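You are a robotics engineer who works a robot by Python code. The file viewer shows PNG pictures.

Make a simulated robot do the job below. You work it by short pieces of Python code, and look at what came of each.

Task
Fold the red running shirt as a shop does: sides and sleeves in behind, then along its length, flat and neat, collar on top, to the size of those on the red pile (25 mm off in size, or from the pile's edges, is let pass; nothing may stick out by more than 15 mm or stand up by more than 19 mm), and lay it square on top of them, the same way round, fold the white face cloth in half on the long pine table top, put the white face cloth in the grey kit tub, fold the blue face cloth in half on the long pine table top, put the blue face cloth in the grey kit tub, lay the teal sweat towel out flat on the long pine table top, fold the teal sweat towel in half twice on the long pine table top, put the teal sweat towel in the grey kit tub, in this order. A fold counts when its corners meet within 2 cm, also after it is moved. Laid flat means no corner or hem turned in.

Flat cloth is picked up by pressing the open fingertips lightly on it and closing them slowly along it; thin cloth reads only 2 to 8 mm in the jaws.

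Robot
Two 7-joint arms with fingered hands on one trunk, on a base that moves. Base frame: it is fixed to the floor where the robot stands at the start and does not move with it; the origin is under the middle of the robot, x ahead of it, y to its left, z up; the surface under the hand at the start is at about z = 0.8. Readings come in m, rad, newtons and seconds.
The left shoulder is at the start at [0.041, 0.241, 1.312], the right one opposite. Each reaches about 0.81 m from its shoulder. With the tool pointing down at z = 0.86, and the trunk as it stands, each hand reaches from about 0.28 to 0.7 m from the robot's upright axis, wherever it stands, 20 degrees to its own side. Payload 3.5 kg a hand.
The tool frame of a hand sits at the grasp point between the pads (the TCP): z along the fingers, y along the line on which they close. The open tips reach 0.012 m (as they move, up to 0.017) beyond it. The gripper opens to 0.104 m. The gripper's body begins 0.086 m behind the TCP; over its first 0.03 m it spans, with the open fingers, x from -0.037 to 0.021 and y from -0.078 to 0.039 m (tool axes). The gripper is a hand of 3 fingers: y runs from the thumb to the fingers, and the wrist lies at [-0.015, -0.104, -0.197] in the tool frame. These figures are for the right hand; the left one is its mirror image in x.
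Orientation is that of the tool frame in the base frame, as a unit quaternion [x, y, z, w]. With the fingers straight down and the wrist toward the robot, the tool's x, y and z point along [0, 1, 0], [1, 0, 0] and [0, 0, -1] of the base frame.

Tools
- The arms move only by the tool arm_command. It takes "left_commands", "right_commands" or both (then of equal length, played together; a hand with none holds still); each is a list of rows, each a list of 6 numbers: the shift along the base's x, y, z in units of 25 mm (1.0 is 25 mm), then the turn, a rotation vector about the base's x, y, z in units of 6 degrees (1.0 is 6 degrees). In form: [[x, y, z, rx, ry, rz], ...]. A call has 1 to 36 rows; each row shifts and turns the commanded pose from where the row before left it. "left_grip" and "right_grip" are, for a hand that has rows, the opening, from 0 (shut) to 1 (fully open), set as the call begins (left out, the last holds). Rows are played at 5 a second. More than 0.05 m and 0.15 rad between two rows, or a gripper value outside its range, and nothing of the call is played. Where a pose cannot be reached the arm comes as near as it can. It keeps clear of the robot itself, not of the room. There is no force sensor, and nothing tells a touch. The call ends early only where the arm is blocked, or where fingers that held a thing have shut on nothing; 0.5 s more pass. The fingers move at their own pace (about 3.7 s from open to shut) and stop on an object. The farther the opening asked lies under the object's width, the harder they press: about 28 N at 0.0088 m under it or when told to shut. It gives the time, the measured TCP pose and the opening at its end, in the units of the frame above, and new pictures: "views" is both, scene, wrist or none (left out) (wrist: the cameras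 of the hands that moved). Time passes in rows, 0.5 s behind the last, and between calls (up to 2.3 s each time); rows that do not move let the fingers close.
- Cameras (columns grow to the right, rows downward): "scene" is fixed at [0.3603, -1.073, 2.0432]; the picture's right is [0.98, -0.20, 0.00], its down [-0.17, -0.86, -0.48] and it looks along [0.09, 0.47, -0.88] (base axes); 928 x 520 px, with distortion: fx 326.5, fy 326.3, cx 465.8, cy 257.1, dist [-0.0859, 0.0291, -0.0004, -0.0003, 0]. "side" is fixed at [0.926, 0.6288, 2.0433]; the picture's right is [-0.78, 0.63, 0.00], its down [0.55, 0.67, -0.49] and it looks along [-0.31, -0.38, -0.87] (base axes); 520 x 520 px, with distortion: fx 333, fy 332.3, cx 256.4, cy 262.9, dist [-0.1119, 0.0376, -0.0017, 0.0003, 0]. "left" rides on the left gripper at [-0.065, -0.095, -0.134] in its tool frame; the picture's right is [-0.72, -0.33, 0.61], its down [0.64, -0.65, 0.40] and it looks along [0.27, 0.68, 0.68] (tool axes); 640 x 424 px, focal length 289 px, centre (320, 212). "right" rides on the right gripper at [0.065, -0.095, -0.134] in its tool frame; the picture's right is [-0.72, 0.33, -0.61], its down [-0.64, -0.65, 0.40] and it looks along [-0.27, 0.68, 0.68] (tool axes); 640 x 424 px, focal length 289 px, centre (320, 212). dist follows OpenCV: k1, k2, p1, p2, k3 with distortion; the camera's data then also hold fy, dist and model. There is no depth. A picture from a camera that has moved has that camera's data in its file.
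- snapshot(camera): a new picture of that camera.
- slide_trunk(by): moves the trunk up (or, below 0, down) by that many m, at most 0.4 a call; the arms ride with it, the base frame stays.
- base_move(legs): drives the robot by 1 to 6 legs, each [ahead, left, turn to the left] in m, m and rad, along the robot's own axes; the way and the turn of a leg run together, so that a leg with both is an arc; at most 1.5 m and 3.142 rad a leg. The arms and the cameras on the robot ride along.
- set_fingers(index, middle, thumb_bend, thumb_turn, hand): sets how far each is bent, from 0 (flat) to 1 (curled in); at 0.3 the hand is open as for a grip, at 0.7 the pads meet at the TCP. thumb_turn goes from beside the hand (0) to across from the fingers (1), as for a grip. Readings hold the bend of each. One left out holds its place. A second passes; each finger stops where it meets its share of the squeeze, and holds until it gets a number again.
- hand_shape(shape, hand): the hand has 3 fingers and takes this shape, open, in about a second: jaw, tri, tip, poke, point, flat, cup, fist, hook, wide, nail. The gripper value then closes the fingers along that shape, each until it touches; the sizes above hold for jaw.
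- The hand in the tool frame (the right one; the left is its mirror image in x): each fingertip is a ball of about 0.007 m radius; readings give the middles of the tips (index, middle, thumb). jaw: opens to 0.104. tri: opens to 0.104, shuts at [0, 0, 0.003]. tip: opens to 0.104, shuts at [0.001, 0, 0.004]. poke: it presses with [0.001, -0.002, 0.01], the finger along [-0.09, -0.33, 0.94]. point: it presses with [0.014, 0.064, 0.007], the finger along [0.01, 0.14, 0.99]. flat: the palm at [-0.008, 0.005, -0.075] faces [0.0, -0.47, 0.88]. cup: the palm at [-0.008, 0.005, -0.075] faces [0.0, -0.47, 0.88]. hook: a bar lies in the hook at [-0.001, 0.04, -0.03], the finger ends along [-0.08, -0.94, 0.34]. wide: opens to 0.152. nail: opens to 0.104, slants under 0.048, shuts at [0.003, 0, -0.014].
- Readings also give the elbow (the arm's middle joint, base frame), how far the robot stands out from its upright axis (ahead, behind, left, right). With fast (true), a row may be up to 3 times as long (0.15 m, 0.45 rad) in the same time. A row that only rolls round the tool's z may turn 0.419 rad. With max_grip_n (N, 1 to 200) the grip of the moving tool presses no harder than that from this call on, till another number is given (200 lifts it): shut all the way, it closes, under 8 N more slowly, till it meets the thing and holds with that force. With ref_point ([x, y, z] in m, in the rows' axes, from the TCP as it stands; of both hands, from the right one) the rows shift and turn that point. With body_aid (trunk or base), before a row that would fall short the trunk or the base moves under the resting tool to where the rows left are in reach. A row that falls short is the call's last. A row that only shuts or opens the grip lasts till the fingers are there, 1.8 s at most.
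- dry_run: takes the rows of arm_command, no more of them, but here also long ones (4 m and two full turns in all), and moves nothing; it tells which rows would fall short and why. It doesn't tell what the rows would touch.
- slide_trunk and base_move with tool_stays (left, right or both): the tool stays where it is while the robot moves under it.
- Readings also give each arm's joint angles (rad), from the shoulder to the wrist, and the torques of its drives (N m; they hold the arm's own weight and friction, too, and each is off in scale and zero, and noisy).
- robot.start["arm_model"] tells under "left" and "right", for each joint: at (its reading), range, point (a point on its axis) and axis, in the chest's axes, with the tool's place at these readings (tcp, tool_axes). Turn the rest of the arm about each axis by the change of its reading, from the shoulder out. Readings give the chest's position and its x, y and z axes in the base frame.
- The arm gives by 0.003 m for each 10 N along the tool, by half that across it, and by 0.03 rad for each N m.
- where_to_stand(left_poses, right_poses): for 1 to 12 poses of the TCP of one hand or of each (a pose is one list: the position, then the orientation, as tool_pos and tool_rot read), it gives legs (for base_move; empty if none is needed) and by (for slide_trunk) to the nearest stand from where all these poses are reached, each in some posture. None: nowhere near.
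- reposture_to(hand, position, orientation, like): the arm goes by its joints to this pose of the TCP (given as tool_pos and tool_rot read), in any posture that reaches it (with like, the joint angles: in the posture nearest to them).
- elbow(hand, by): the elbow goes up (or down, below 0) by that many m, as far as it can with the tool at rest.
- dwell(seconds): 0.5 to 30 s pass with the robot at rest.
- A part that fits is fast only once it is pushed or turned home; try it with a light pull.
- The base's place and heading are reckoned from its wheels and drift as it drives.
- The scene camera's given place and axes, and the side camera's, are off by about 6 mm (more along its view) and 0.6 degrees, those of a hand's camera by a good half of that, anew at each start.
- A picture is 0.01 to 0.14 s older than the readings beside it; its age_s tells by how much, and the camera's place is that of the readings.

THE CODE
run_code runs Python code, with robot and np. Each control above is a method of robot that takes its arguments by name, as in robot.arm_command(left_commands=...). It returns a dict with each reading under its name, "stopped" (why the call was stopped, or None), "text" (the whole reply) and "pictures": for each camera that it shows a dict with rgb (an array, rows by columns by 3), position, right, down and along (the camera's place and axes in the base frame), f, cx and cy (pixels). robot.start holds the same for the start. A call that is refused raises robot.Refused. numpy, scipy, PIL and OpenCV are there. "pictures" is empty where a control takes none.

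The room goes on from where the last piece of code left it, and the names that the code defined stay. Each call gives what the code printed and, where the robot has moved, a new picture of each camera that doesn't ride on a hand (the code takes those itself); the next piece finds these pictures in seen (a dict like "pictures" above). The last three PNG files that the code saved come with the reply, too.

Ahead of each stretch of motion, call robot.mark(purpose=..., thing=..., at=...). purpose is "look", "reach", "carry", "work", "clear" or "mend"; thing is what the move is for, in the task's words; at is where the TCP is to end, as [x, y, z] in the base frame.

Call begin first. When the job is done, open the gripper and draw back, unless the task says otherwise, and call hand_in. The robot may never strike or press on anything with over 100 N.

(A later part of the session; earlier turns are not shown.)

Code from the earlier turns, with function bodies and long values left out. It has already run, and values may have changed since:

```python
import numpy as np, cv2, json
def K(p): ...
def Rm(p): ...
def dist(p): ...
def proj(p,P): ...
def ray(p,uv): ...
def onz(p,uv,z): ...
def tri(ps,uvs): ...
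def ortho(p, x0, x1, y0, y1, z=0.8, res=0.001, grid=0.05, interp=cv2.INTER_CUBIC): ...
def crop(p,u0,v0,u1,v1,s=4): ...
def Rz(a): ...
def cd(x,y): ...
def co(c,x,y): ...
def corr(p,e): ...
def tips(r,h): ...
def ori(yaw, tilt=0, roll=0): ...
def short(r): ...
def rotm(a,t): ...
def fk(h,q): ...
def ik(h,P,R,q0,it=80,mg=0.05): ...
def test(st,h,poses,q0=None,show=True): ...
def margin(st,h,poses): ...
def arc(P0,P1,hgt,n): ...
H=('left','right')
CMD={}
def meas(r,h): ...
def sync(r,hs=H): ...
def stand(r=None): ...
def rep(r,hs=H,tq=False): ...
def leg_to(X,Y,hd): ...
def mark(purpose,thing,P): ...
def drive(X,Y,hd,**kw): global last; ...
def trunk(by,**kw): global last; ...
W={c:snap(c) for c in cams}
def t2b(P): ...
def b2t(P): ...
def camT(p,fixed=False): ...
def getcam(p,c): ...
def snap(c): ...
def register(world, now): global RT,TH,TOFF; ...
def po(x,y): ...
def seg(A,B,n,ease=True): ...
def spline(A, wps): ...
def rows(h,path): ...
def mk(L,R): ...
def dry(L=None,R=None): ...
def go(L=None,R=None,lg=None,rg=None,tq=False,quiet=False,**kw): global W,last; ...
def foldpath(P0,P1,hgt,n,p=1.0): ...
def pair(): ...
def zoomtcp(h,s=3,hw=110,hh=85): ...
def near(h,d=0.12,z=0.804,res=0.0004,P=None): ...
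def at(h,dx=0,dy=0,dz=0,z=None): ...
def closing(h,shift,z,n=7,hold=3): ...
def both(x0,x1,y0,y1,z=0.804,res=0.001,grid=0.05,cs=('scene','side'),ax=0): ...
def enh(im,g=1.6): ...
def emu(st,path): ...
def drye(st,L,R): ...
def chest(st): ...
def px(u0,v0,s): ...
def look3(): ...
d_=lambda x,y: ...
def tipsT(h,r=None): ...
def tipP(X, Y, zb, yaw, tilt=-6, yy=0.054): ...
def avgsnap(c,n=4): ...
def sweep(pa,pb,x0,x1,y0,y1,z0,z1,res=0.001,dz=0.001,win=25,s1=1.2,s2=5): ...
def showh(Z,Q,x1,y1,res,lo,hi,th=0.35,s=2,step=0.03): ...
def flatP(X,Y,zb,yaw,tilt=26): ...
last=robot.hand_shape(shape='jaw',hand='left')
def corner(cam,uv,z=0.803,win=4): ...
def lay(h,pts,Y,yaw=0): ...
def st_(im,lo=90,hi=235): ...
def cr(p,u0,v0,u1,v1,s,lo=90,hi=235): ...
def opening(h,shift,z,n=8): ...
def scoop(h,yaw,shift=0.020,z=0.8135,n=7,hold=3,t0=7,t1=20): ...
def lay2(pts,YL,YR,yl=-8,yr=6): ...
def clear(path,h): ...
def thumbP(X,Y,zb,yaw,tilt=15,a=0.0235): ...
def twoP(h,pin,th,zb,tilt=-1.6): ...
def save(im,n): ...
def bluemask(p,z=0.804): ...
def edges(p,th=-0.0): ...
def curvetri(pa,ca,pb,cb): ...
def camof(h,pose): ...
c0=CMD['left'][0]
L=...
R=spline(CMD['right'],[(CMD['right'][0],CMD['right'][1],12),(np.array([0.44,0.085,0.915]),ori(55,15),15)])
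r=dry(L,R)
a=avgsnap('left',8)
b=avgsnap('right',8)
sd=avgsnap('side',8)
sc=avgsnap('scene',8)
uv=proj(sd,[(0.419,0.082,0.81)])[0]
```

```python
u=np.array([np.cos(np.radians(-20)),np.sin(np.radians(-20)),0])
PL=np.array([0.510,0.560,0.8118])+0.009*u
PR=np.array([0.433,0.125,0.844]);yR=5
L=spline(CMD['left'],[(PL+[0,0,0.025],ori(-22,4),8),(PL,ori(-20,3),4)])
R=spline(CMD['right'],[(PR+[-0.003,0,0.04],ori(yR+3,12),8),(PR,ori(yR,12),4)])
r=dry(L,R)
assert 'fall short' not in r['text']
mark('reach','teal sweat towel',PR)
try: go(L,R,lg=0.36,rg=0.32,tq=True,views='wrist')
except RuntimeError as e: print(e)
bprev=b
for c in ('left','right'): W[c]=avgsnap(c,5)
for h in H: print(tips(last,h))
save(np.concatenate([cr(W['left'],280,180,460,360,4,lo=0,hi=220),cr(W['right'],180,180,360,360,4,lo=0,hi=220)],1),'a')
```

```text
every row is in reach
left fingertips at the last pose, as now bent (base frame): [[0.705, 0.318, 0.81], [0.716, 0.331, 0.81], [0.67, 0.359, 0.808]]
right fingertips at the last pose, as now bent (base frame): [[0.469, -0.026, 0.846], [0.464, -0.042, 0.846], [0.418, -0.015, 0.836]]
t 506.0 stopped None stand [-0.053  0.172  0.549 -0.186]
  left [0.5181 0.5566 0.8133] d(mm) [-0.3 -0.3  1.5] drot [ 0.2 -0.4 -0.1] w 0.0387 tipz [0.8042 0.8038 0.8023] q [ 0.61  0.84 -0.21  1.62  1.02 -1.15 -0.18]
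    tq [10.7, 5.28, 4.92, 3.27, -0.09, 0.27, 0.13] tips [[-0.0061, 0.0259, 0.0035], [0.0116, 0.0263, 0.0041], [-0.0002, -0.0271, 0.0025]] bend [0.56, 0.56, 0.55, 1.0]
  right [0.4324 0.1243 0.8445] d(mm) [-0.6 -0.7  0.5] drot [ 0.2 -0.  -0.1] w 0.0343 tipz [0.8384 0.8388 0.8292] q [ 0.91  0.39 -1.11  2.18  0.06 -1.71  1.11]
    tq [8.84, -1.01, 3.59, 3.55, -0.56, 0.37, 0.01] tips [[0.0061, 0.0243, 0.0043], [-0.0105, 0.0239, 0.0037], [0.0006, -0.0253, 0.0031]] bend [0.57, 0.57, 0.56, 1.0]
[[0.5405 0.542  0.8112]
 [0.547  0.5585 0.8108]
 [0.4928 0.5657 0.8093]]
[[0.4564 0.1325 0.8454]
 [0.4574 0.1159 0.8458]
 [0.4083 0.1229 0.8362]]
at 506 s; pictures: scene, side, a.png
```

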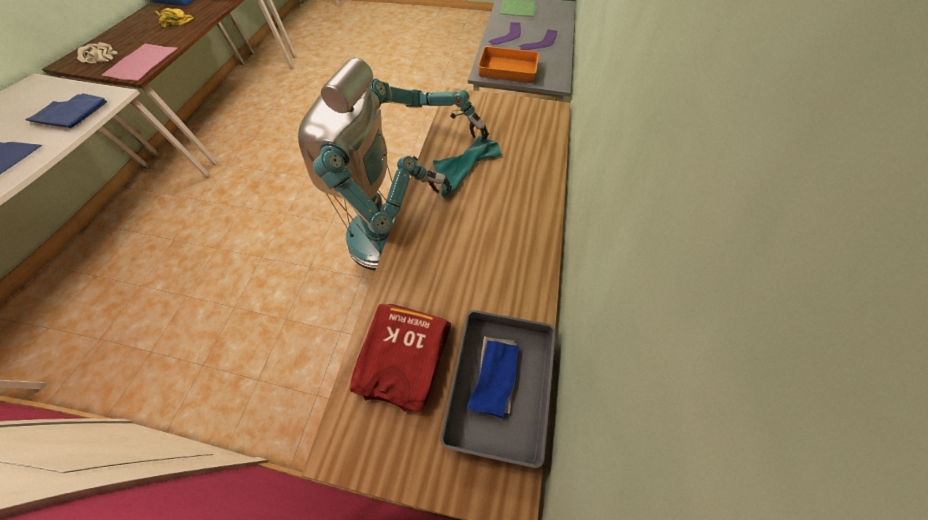

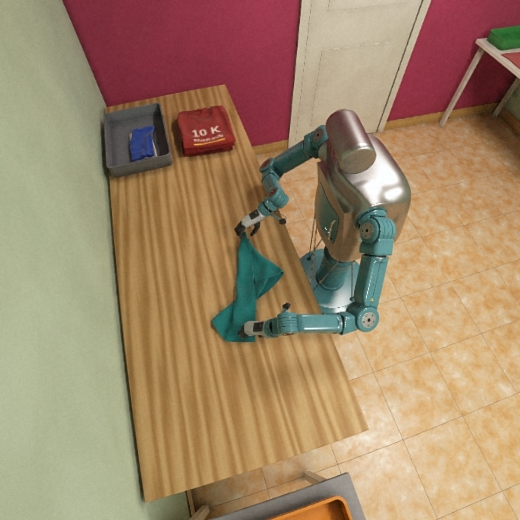

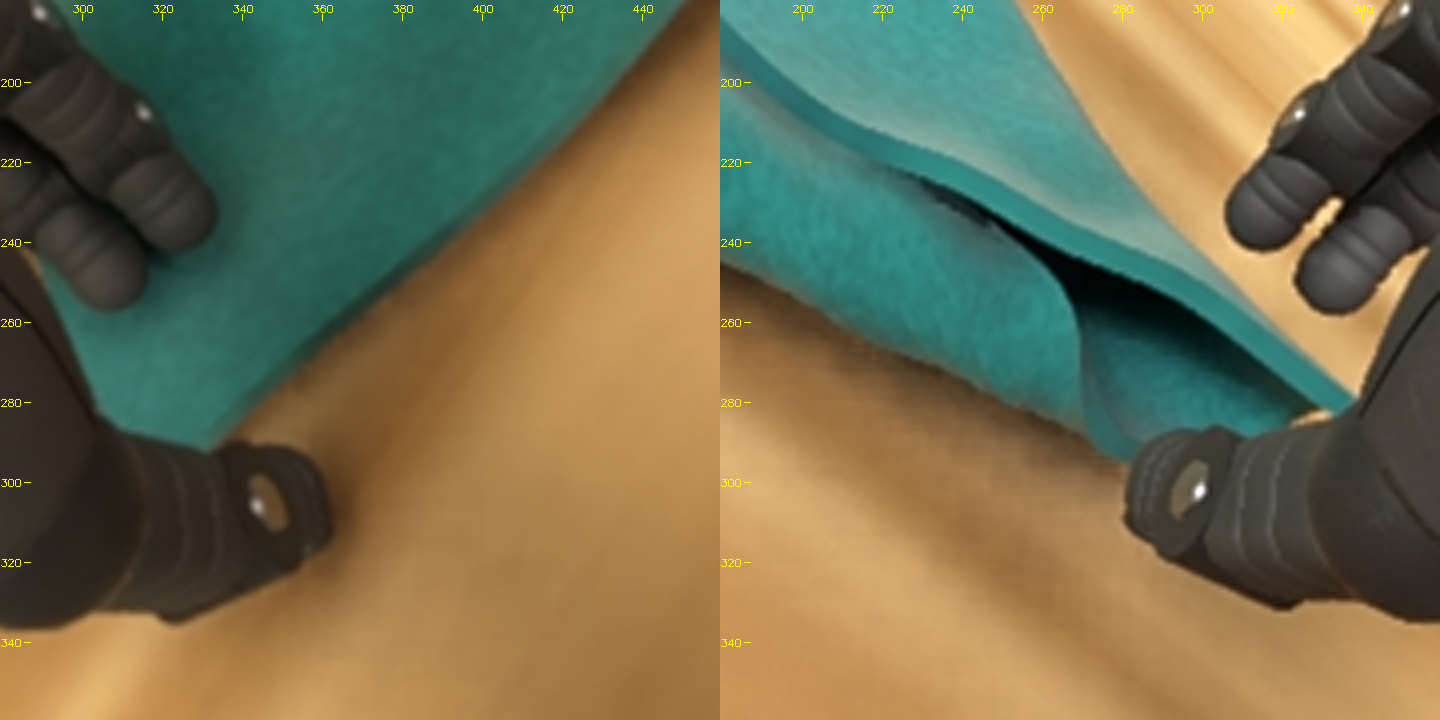

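```python
b=W['right']
print(curvetri(b,[(338,281),(325,271),(310,259),(295,249),(280,244),(260,236),(240,225)],bprev,[(234,299),(232.5,285),(230,270),(226,258),(220,247),(213,231),(205,216)]))
print(curvetri(b,[(282,294),(272,285),(269,265),(265,250)],bprev,[(228,316),(212,309),(202,295),(200,280),(207,265),(216,252)]))
```

```text
[[0.4315 0.109  0.8515 0.    ]
 [0.4335 0.1179 0.8487 0.    ]
 [0.4338 0.1294 0.8474 0.    ]
 [0.4239 0.1429 0.854  0.    ]
 [0.4411 0.1462 0.8337 0.    ]
 [0.4524 0.1566 0.8167 0.    ]
 [0.44   0.1718 0.8242 0.    ]]
[[0.4279 0.1231 0.8156 0.    ]
 [0.4261 0.1326 0.818  0.    ]
 [0.428  0.1434 0.8273 0.    ]
 [0.4329 0.151  0.8295 0.    ]]
at 506 s; pictures: none, as the robot has not moved
```

```python
L=scoop('left',-20,shift=0.014,z=0.8116,n=6,hold=3,t0=3,t1=8)
pr=(np.array([0.434,0.126,0.841]),CMD['right'][1])
R=seg(CMD['right'],pr,2)+[pr]*7
mark('reach','teal sweat towel',L[-1][0])
try: go(L,R,lg=0,rg=0,tq=True,views='wrist')
except RuntimeError as e: print(e)
for c in ('left','right'): W[c]=avgsnap(c,5)
save(np.concatenate([cr(W['left'],280,180,460,360,4,lo=0,hi=220),cr(W['right'],180,180,360,360,4,lo=0,hi=220)],1),'a')
```

```text
t 508.3 stopped None stand [-0.053  0.172  0.434 -0.186]
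  left [0.5313 0.5521 0.814 ] d(mm) [-0.3 -0.   2.4] drot [ 0.3 -0.   0. ] w 0.0 tipz [0.8031 0.8039 0.8038] q [ 0.58  0.82 -0.19  1.61  1.02 -1.07 -0.21]
    tq [9.81, 4.54, 4.31, 2.51, -0.31, 0.28, 0.08] tips [[-0.0062, 0.0023, 0.0042], [0.012, -0.0021, 0.0029], [0.0027, -0.0017, 0.003]] bend [0.71, 0.72, 0.7, 1.0]
  right [0.4331 0.1256 0.8416] d(mm) [-0.9 -0.4  0.6] drot [ 0.2 -0.  -0.1] w 0.0 tipz [0.8311 0.8311 0.8295] q [ 0.9   0.39 -1.11  2.17  0.06 -1.7   1.11]
    tq [9.21, -0.82, 3.49, 3.64, -0.59, 0.33, 0.01] tips [[0.0071, 0.0022, 0.0041], [-0.0095, 0.0, 0.0035], [0.0012, -0.0097, 0.0031]] bend [0.71, 0.72, 0.7, 1.0]
at 509 s; pictures: scene, side, a.png
```

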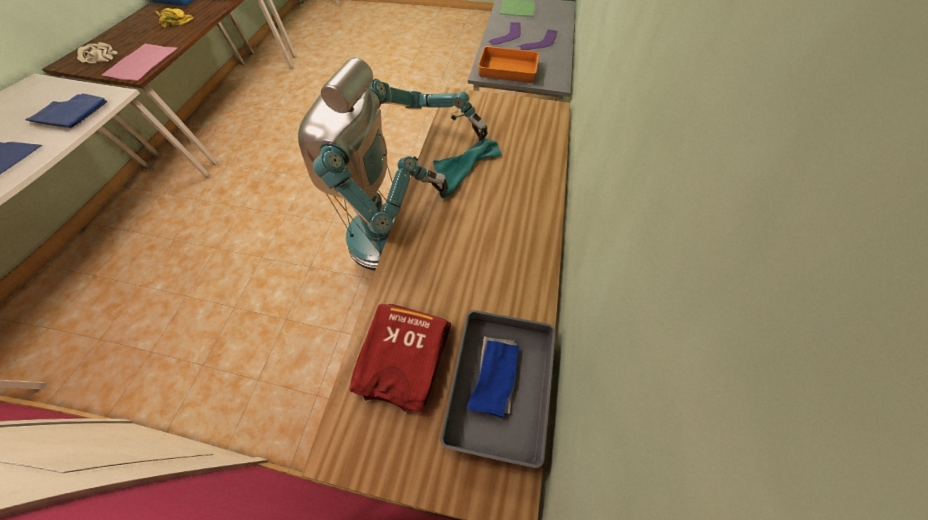

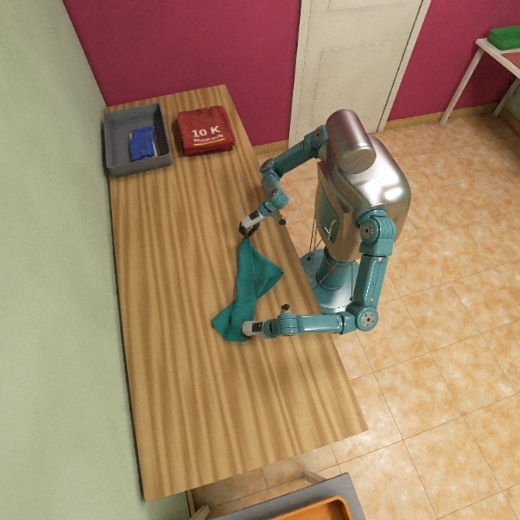

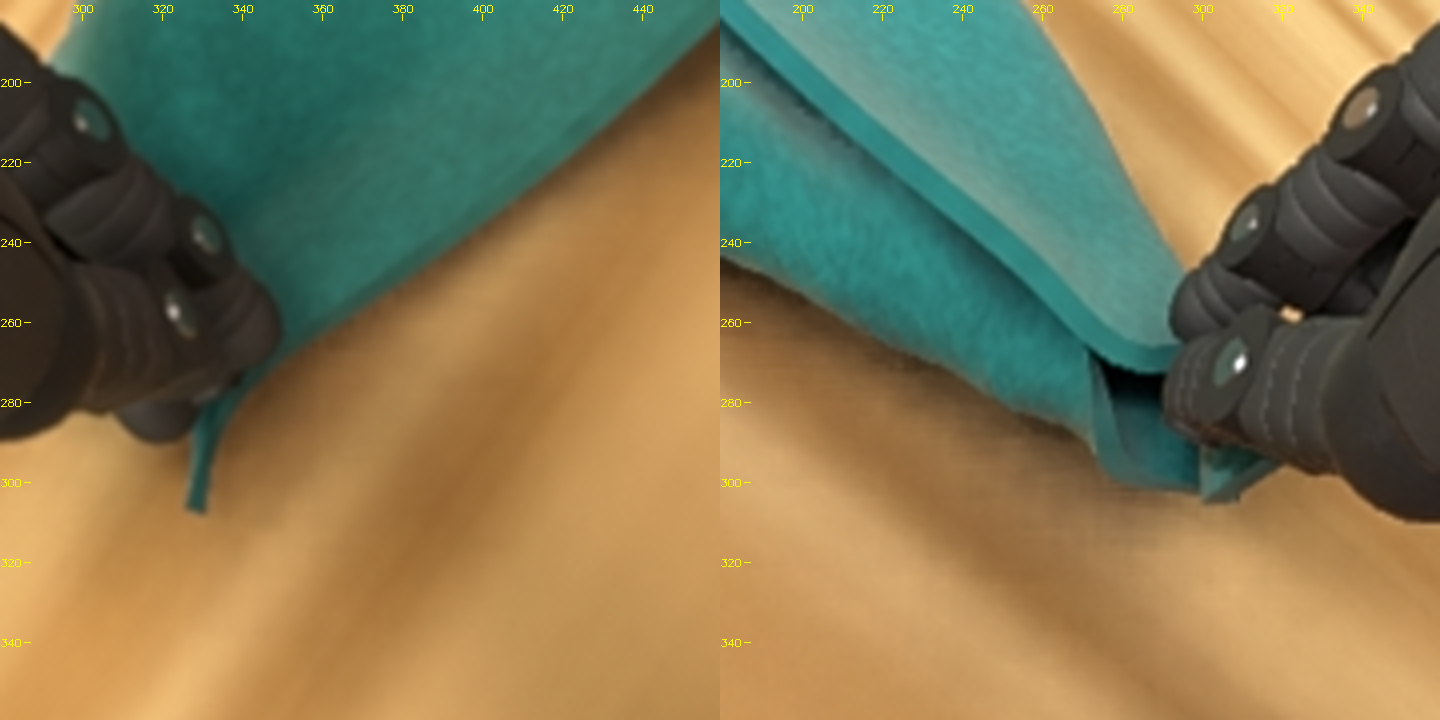

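```python
L=seg(CMD['left'],at('left',dz=0.027),4);R=seg(CMD['right'],at('right',dz=0.025),4)
mark('work','teal sweat towel',L[-1][0])
try: go(L,R,tq=True,views='wrist')
except RuntimeError as e: print(e)
for c in ('left','right'): W[c]=avgsnap(c,5)
save(np.concatenate([cr(W['left'],280,180,460,360,4,lo=0,hi=220),cr(W['right'],180,180,360,360,4,lo=0,hi=220)],1),'a')
```

```text
t 509.9 stopped None stand [-0.053  0.172  0.549 -0.186]
  left [0.5313 0.5516 0.8382] d(mm) [-0.3 -0.6 -0.4] drot [0.4 0.1 0. ] w 0.0 tipz [0.8266 0.8278 0.8291] q [ 0.62  0.84 -0.18  1.64  1.03 -1.12 -0.18]
    tq [13.62, 5.09, 5.85, 3.53, 0.12, 0.75, 0.11] tips [[-0.0063, 0.0045, 0.0052], [0.0105, 0.0008, 0.0036], [0.0007, -0.0003, 0.0021]] bend [0.68, 0.72, 0.7, 1.0]
  right [0.4334 0.1255 0.8668] d(mm) [-0.6 -0.5  0.8] drot [ 0.2 -0.  -0.1] w 0.0 tipz [0.8563 0.8563 0.8547] q [ 0.94  0.37 -1.07  2.21  0.1  -1.77  1.08]
    tq [9.29, -1.11, 3.65, 3.53, -0.6, 0.38, 0.02] tips [[0.0071, 0.0022, 0.0041], [-0.0108, -0.0022, 0.0031], [0.0012, -0.0097, 0.0031]] bend [0.71, 0.72, 0.7, 1.0]
at 510 s; pictures: scene, side, a.png
```

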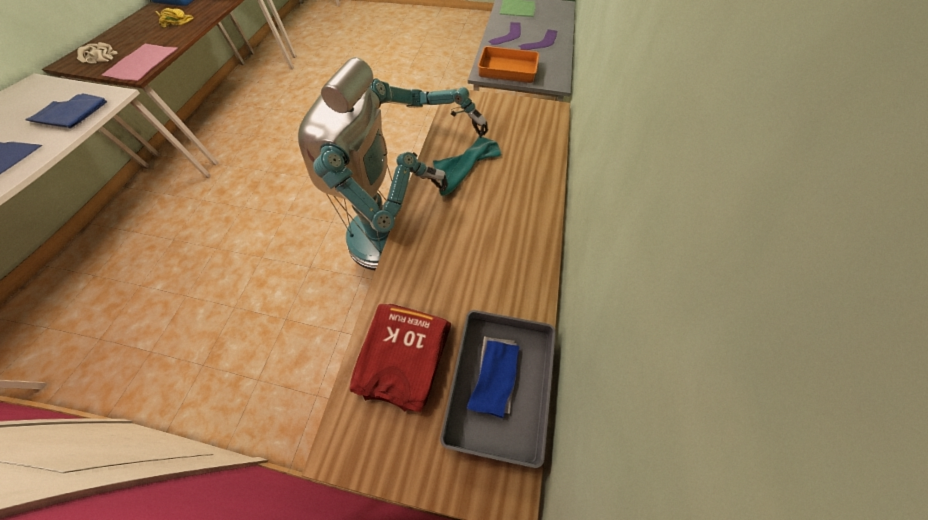

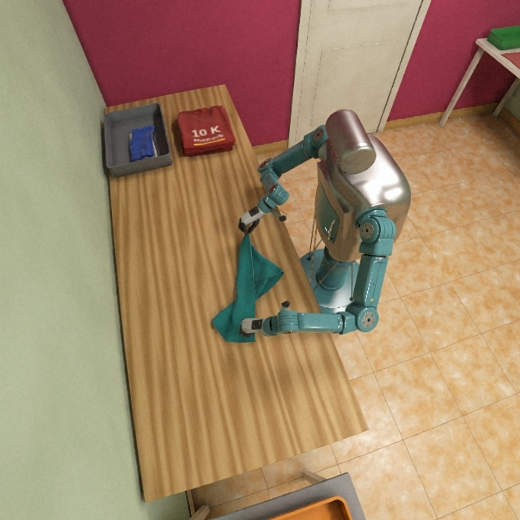

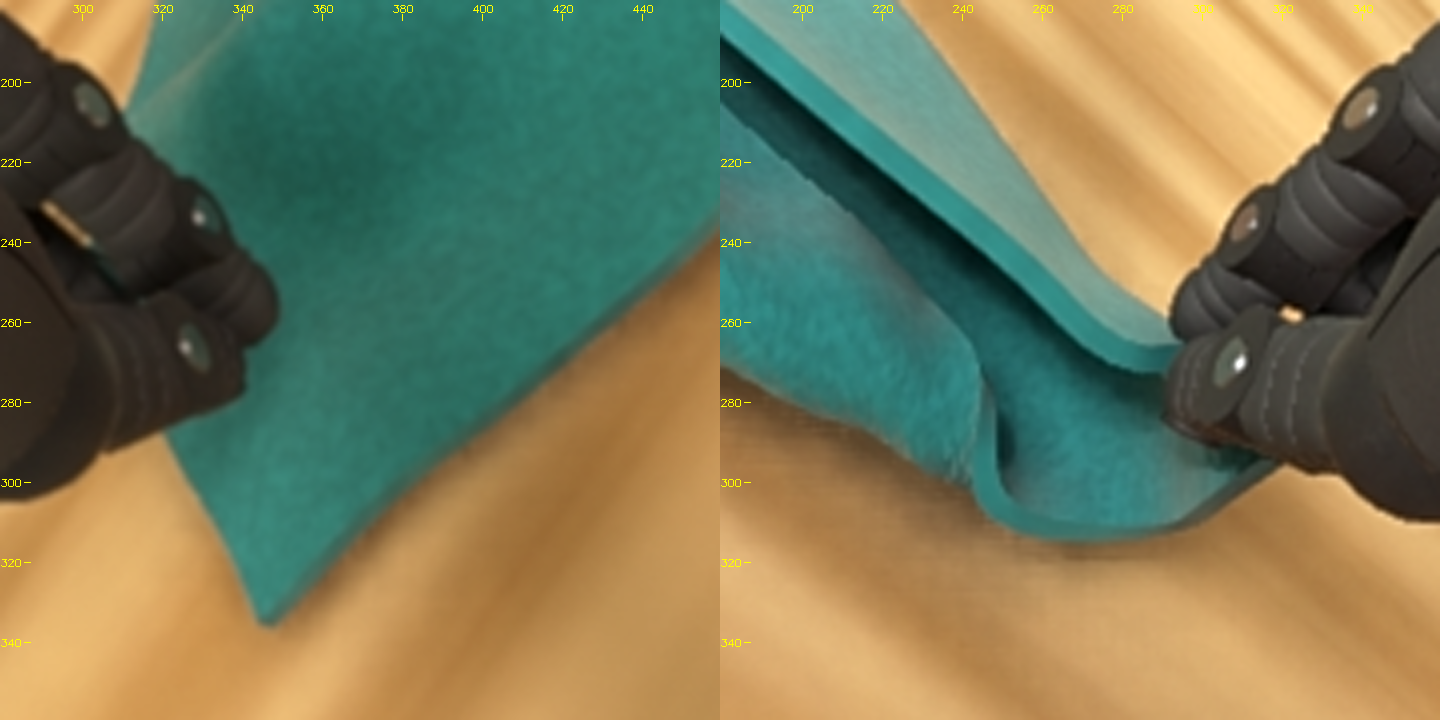

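```python
a=W['left']
P=onz(a,[(345.5,336),(400,281),(460,236),(322,290)],0.805);print(P)
D=P[0];e=P[1]-P[0];e/=np.linalg.norm(e);az=np.degrees(np.arctan2(e[1],e[0]));print(az)
yL=az+90;u=np.array([np.cos(np.radians(yL)),np.sin(np.radians(yL)),0])
PL=D+0.027*e+0.034*u;PL[2]=0.8122
PR=np.array([0.435,0.125,0.8385])
L=spline(CMD['left'],[(PL+[0,0,0.02],ori(yL,1.5),6),(PL,ori(yL,1.5),4)])
R=spline(CMD['right'],[(np.array([0.433,0.125,0.858]),ori(5,22),6),(PR,ori(5,28),4)])
r=dry(L,R)
assert 'fall short' not in r['text']
mark('mend','teal sweat towel',PL)
try: go(L,R,lg=0.38,rg=0.32,tq=True,views='wrist')
except RuntimeError as e_: print(e_)
for c in ('left','right'): W[c]=avgsnap(c,5)
for h in H: print(tips(last,h))
save(np.concatenate([cr(W['left'],280,180,460,360,4,lo=0,hi=220),cr(W['right'],180,180,360,360,4,lo=0,hi=220)],1),'a')
```

```text
[[0.5162 0.5821 0.805 ]
 [0.508  0.5335 0.805 ]
 [0.4938 0.4924 0.805 ]
 [0.5571 0.5744 0.805 ]]
-99.6623220048229
every row is in reach
left fingertips at the last pose, as now bent (base frame): [[0.711, 0.315, 0.809], [0.719, 0.333, 0.81], [0.711, 0.325, 0.811]]
right fingertips at the last pose, as now bent (base frame): [[0.45, -0.018, 0.836], [0.441, -0.034, 0.835], [0.438, -0.021, 0.832]]
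t 512.9 stopped None stand [-0.053  0.172  0.549 -0.186]
  left [0.5454 0.5497 0.8143] d(mm) [ 0.2 -0.   2.1] drot [ 0.2 -0.1  0.1] w 0.0382 tipz [0.8042 0.8046 0.8039] q [ 0.72  0.76 -0.28  1.57  0.82 -1.21  0.04]
    tq [12.4, 3.81, 3.74, 2.63, -0.2, 0.16, 0.1] tips [[-0.006, 0.0261, 0.0038], [0.011, 0.0269, 0.0035], [-0.0004, -0.0277, 0.0027]] bend [0.55, 0.55, 0.56, 1.0]
  right [0.4343 0.125  0.8385] d(mm) [-0.7  0.   0. ] drot [ 0.3 -0.2  0. ] w 0.0312 tipz [0.8377 0.839  0.8176] q [ 0.83  0.46 -1.28  2.22 -0.34 -1.56  1.24]
    tq [7.78, 0.05, 3.42, 4.16, -0.68, 0.31, 0.01] tips [[0.0055, 0.0228, 0.0052], [-0.0112, 0.0237, 0.0041], [-0.0001, -0.0245, 0.0026]] bend [0.57, 0.57, 0.57, 1.0]
[[0.5702 0.5395 0.8112]
 [0.5739 0.5561 0.8116]
 [0.5181 0.554  0.8109]]
[[0.4563 0.1324 0.8447]
 [0.458  0.1158 0.846 ]
 [0.414  0.1232 0.8246]]
at 513 s; pictures: scene, side, a.png
```

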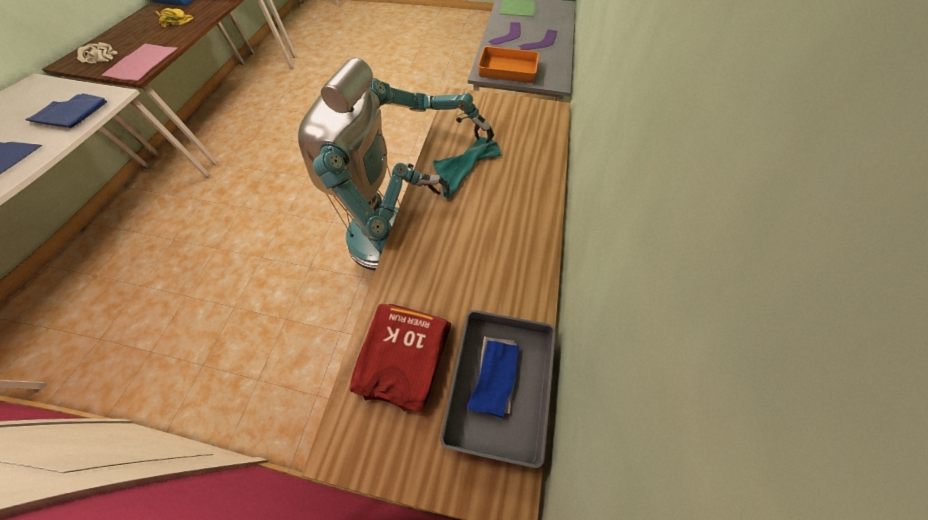

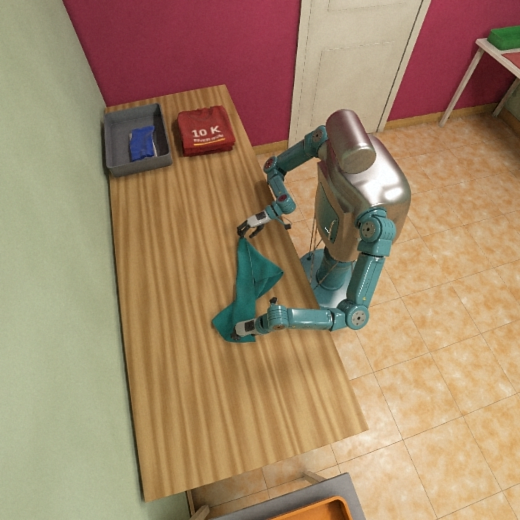

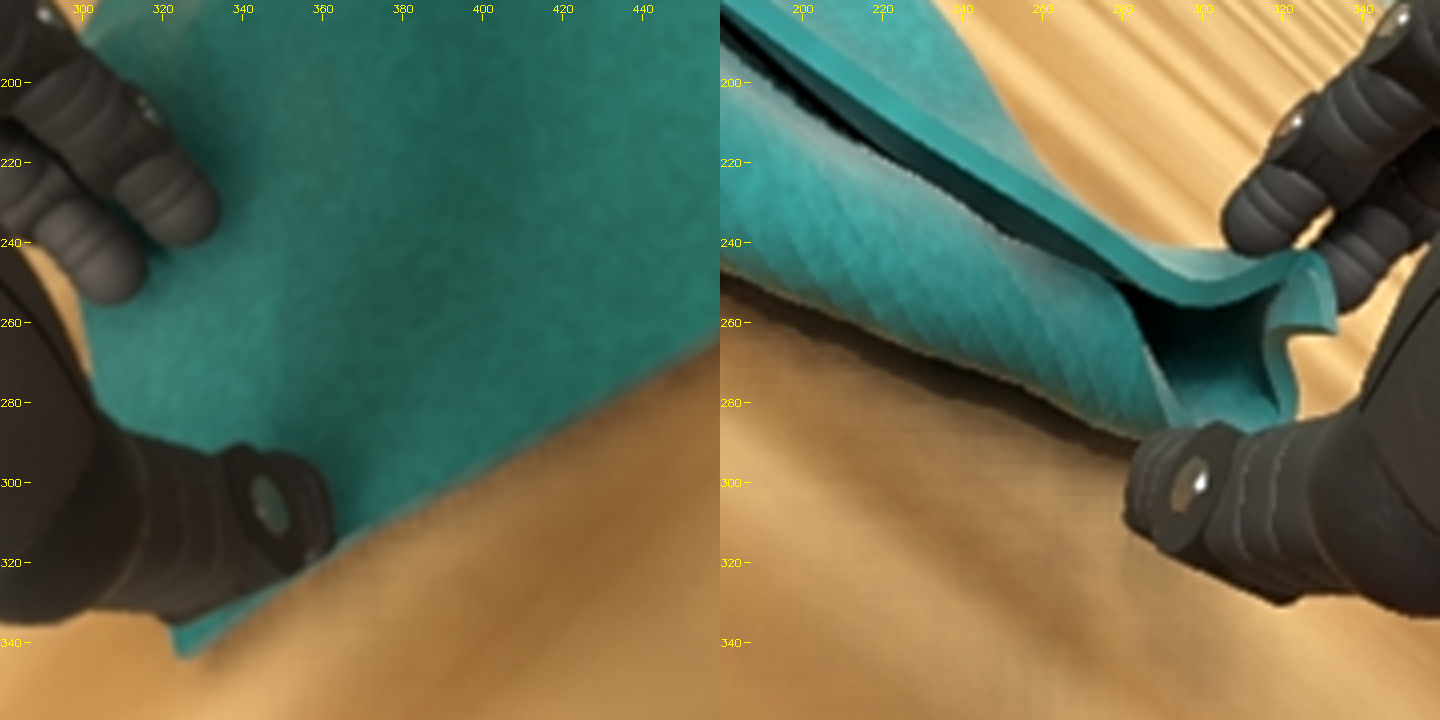

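```python
b=W['right'];sd=avgsnap('side',8);sc=avgsnap('scene',8)
for uv in [(333,261),(326,245),(297,254),(270,240),(240,222),(320,283),(294,283)]:
    d=ray(b,uv)[0];P=np.array([b['position']+d*(z-b['position'][2])/d[2] for z in (0.815,0.825,0.835,0.845)])
    print(uv,P[:,:2].round(4).tolist(),proj(sd,P).round(1).tolist())
print(proj(sd,tips(last,'right')),proj(sc,tips(last,'right')))
save(cr(sd,228,222,268,262,20,lo=0,hi=220),'b')
save(cr(sc,425,175,465,210,20,lo=0,hi=220),'c')
```

```text
(333, 261) [[0.5227, 0.0868], [0.4979, 0.096], [0.4732, 0.1052], [0.4485, 0.1145]] [[222.2, 236.8], [227.9, 235.8], [233.7, 234.9], [239.6, 233.9]]
(326, 245) [[0.5417, 0.097], [0.515, 0.1052], [0.4883, 0.1133], [0.4615, 0.1215]] [[218.6, 239.6], [224.7, 238.4], [230.8, 237.1], [237.1, 235.9]]
(297, 254) [[0.4839, 0.1251], [0.4631, 0.1304], [0.4424, 0.1356], [0.4217, 0.1409]] [[232.8, 241.6], [237.5, 240.1], [242.3, 238.7], [247.1, 237.2]]
(270, 240) [[0.472, 0.1495], [0.4525, 0.1522], [0.433, 0.155], [0.4135, 0.1577]] [[236.8, 245.4], [241.1, 243.5], [245.5, 241.7], [250.0, 239.9]]
(240, 222) [[0.4632, 0.174], [0.4447, 0.1742], [0.4261, 0.1744], [0.4075, 0.1745]] [[240.1, 249.4], [244.2, 247.2], [248.3, 244.9], [252.4, 242.7]]
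(320, 283) [[0.4723, 0.0993], [0.4528, 0.1072], [0.4332, 0.1151], [0.4137, 0.1231]] [[233.8, 236.3], [238.4, 235.4], [243.0, 234.5], [247.7, 233.6]]
(294, 283) [[0.448, 0.1212], [0.431, 0.1268], [0.414, 0.1325], [0.397, 0.1381]] [[240.4, 238.9], [244.3, 237.8], [248.3, 236.6], [252.4, 235.4]]
[[238.8996 237.6128]
 [237.5201 234.5182]
 [247.8123 236.2505]] [[449.3501 190.5255]
 [448.898  193.0626]
 [440.5412 193.4133]]
at 513 s; pictures: b.png, c.png
```

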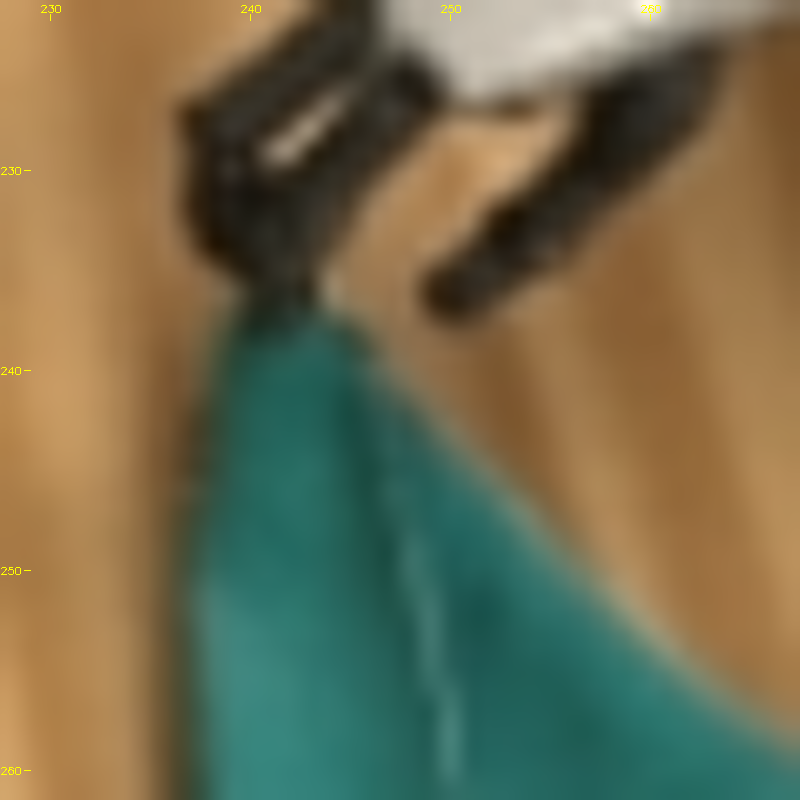

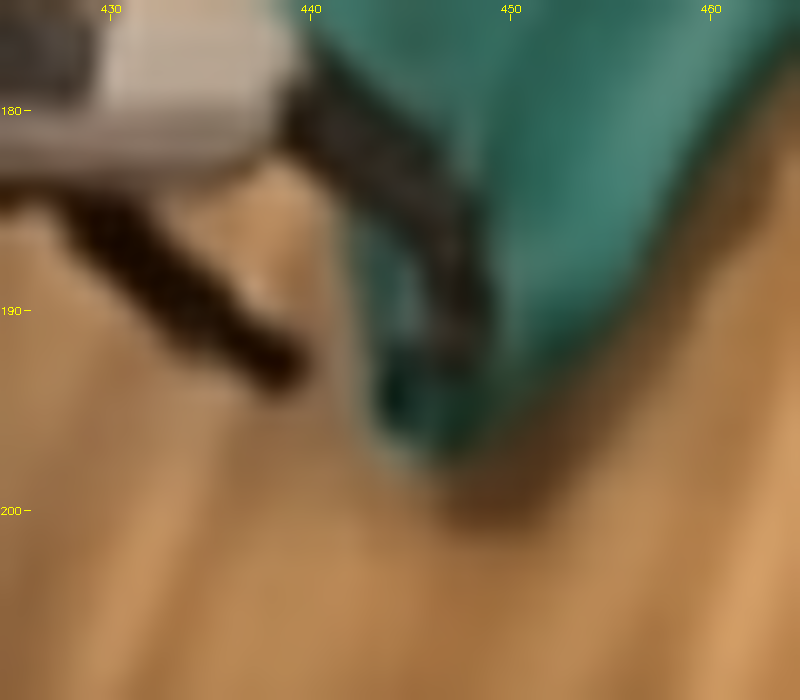

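```python
L=closing('left',0,0.8122,6,3)
t1=thumbP(0.443,0.1205,0.8205,8,32,0.0245)
R=seg(CMD['right'],t1,5)+[t1]*4
mark('mend','teal sweat towel',t1[0])
try: go(L,R,lg=0,rg=0.32,tq=True,views='wrist')
except RuntimeError as e_: print(e_)
for c in ('left','right'): W[c]=avgsnap(c,5)
for h in H: print(tips(last,h))
save(np.concatenate([cr(W['left'],280,180,460,360,4,lo=0,hi=220),cr(W['right'],180,180,360,360,4,lo=0,hi=220)],1),'a')
sd=avgsnap('side',8);sc=avgsnap('scene',8)
save(np.concatenate([cr(sd,225,220,265,255,18,lo=0,hi=220),cr(sc,428,175,468,210,18,lo=0,hi=220)],1),'b')
```

```text
t 515.3 stopped None stand [-0.053  0.172  0.549 -0.186]
  left [0.5452 0.55   0.8145] d(mm) [-0.   0.2  2.3] drot [ 0.3 -0.1  0.1] w 0.0 tipz [0.8035 0.8034 0.8041] q [ 0.72  0.76 -0.28  1.57  0.82 -1.21  0.04]
    tq [11.35, 3.97, 3.5, 2.74, 0.22, 0.04, 0.13] tips [[-0.006, 0.0022, 0.004], [0.0096, 0.0042, 0.0043], [-0.0001, -0.0111, 0.0031]] bend [0.7, 0.7, 0.67, 1.0]
  right [0.4615 0.1231 0.8435] d(mm) [-0.5 -0.1  0.5] drot [ 0.2  0.2 -0.1] w 0.0338 tipz [0.846  0.8452 0.8214] q [ 0.85  0.51 -1.26  2.17 -0.34 -1.41  1.24]
    tq [8.22, 0.0, 3.7, 4.05, -0.76, 0.34, 0.05] tips [[0.0054, 0.0239, 0.0037], [-0.011, 0.0228, 0.0039], [-0.0001, -0.0245, 0.0026]] bend [0.57, 0.58, 0.57, 1.0]
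[[0.5465 0.5437 0.8105]
 [0.5511 0.5587 0.8104]
 [0.5343 0.5517 0.8111]]
[[0.4828 0.1315 0.853 ]
 [0.4842 0.1151 0.8522]
 [0.4422 0.1204 0.8284]]
at 515 s; pictures: scene, side, a.png, b.png
```

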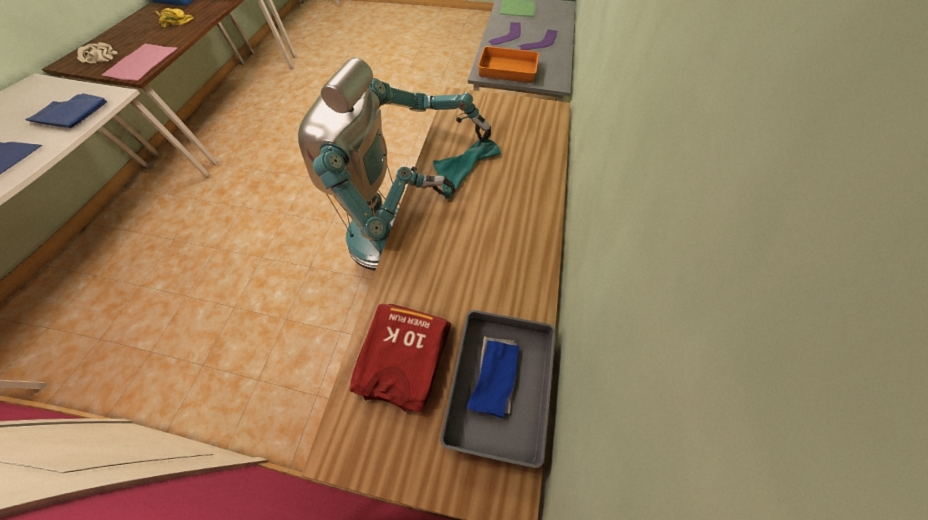

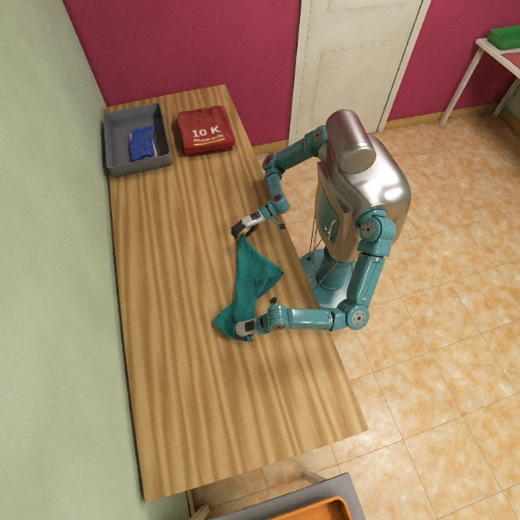

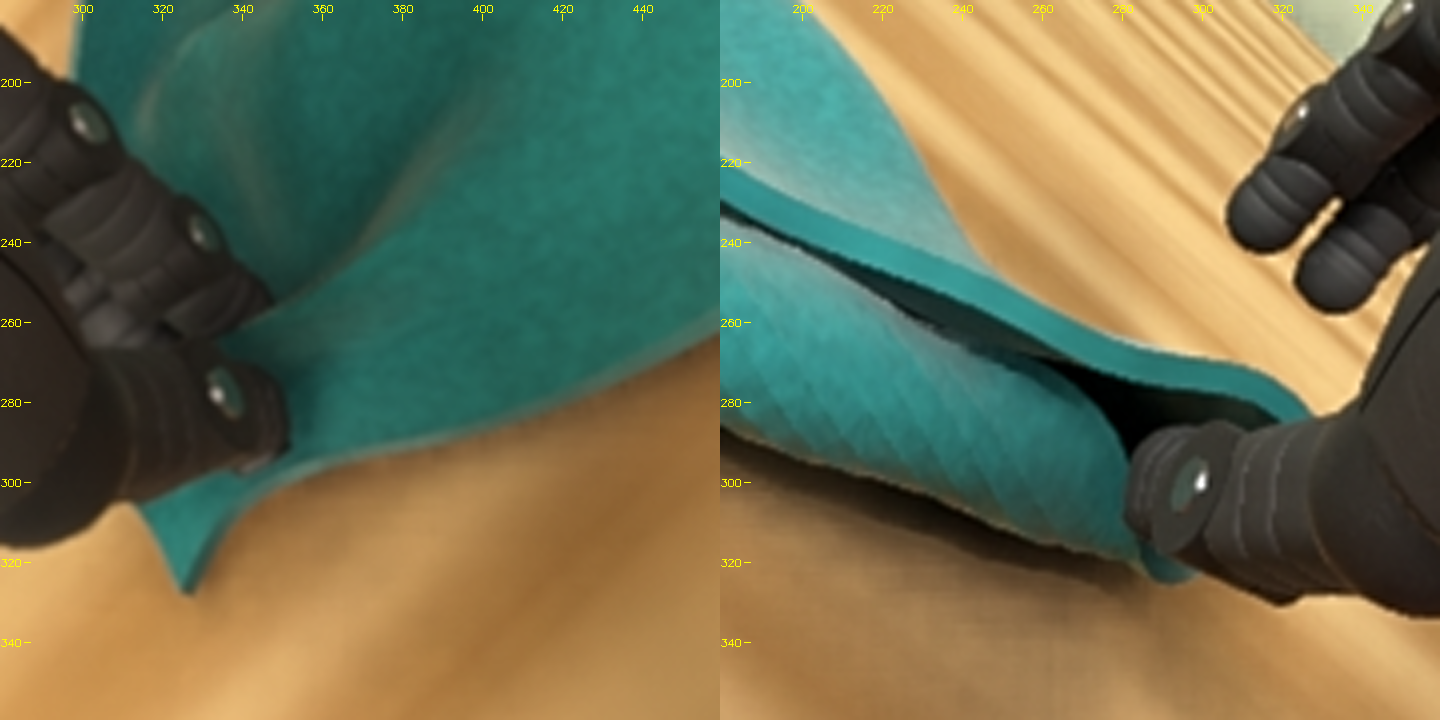

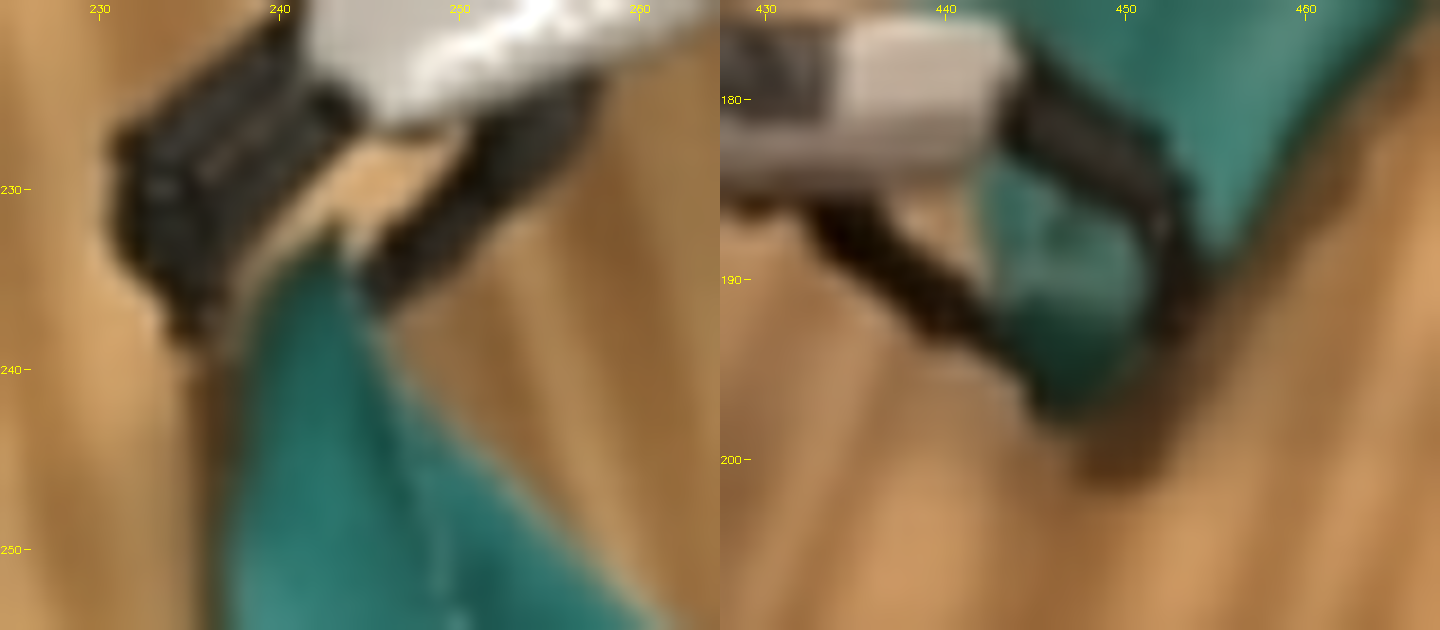

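```python
R=[thumbP(0.4425+0.004*min(1,i/2),0.1205,0.8208,8,32-12*min(1,i/3),max(0.009,0.0245-0.0031*i)) for i in range(1,7)]
R+=[R[-1]]*2
mark('mend','teal sweat towel',R[-1][0])
try: go(R=R,rg=0,tq=True,views='wrist')
except RuntimeError as e_: print(e_)
W['right']=avgsnap('right',5)
print(tips(last,'right'))
save(cr(W['right'],200,200,360,340,6,lo=0,hi=220),'a')
sd=avgsnap('side',8);sc=avgsnap('scene',8)
save(np.concatenate([cr(sd,225,220,265,255,18,lo=0,hi=220),cr(sc,428,175,468,210,18,lo=0,hi=220)],1),'b')
```

```text
t 517.4 stopped None stand [-0.053  0.172  0.549 -0.185]
  right [0.4532 0.1212 0.8344] d(mm) [-0.7 -0.3  0.7] drot [ 0.4 -0.4 -0.1] w 0.0 tipz [0.8249 0.8239 0.8194] q [ 0.91  0.48 -1.2   2.16 -0.07 -1.5   1.17]
    tq [8.75, 0.25, 3.84, 3.75, -0.67, 0.41, 0.04] tips [[0.0062, 0.0051, 0.0046], [-0.0124, 0.0027, 0.0047], [0.0002, -0.0091, 0.0051]] bend [0.67, 0.71, 0.7, 1.0]
[[0.4586 0.1282 0.8319]
 [0.459  0.1095 0.8309]
 [0.4465 0.1205 0.8264]]
at 518 s; pictures: scene, side, a.png, b.png
```

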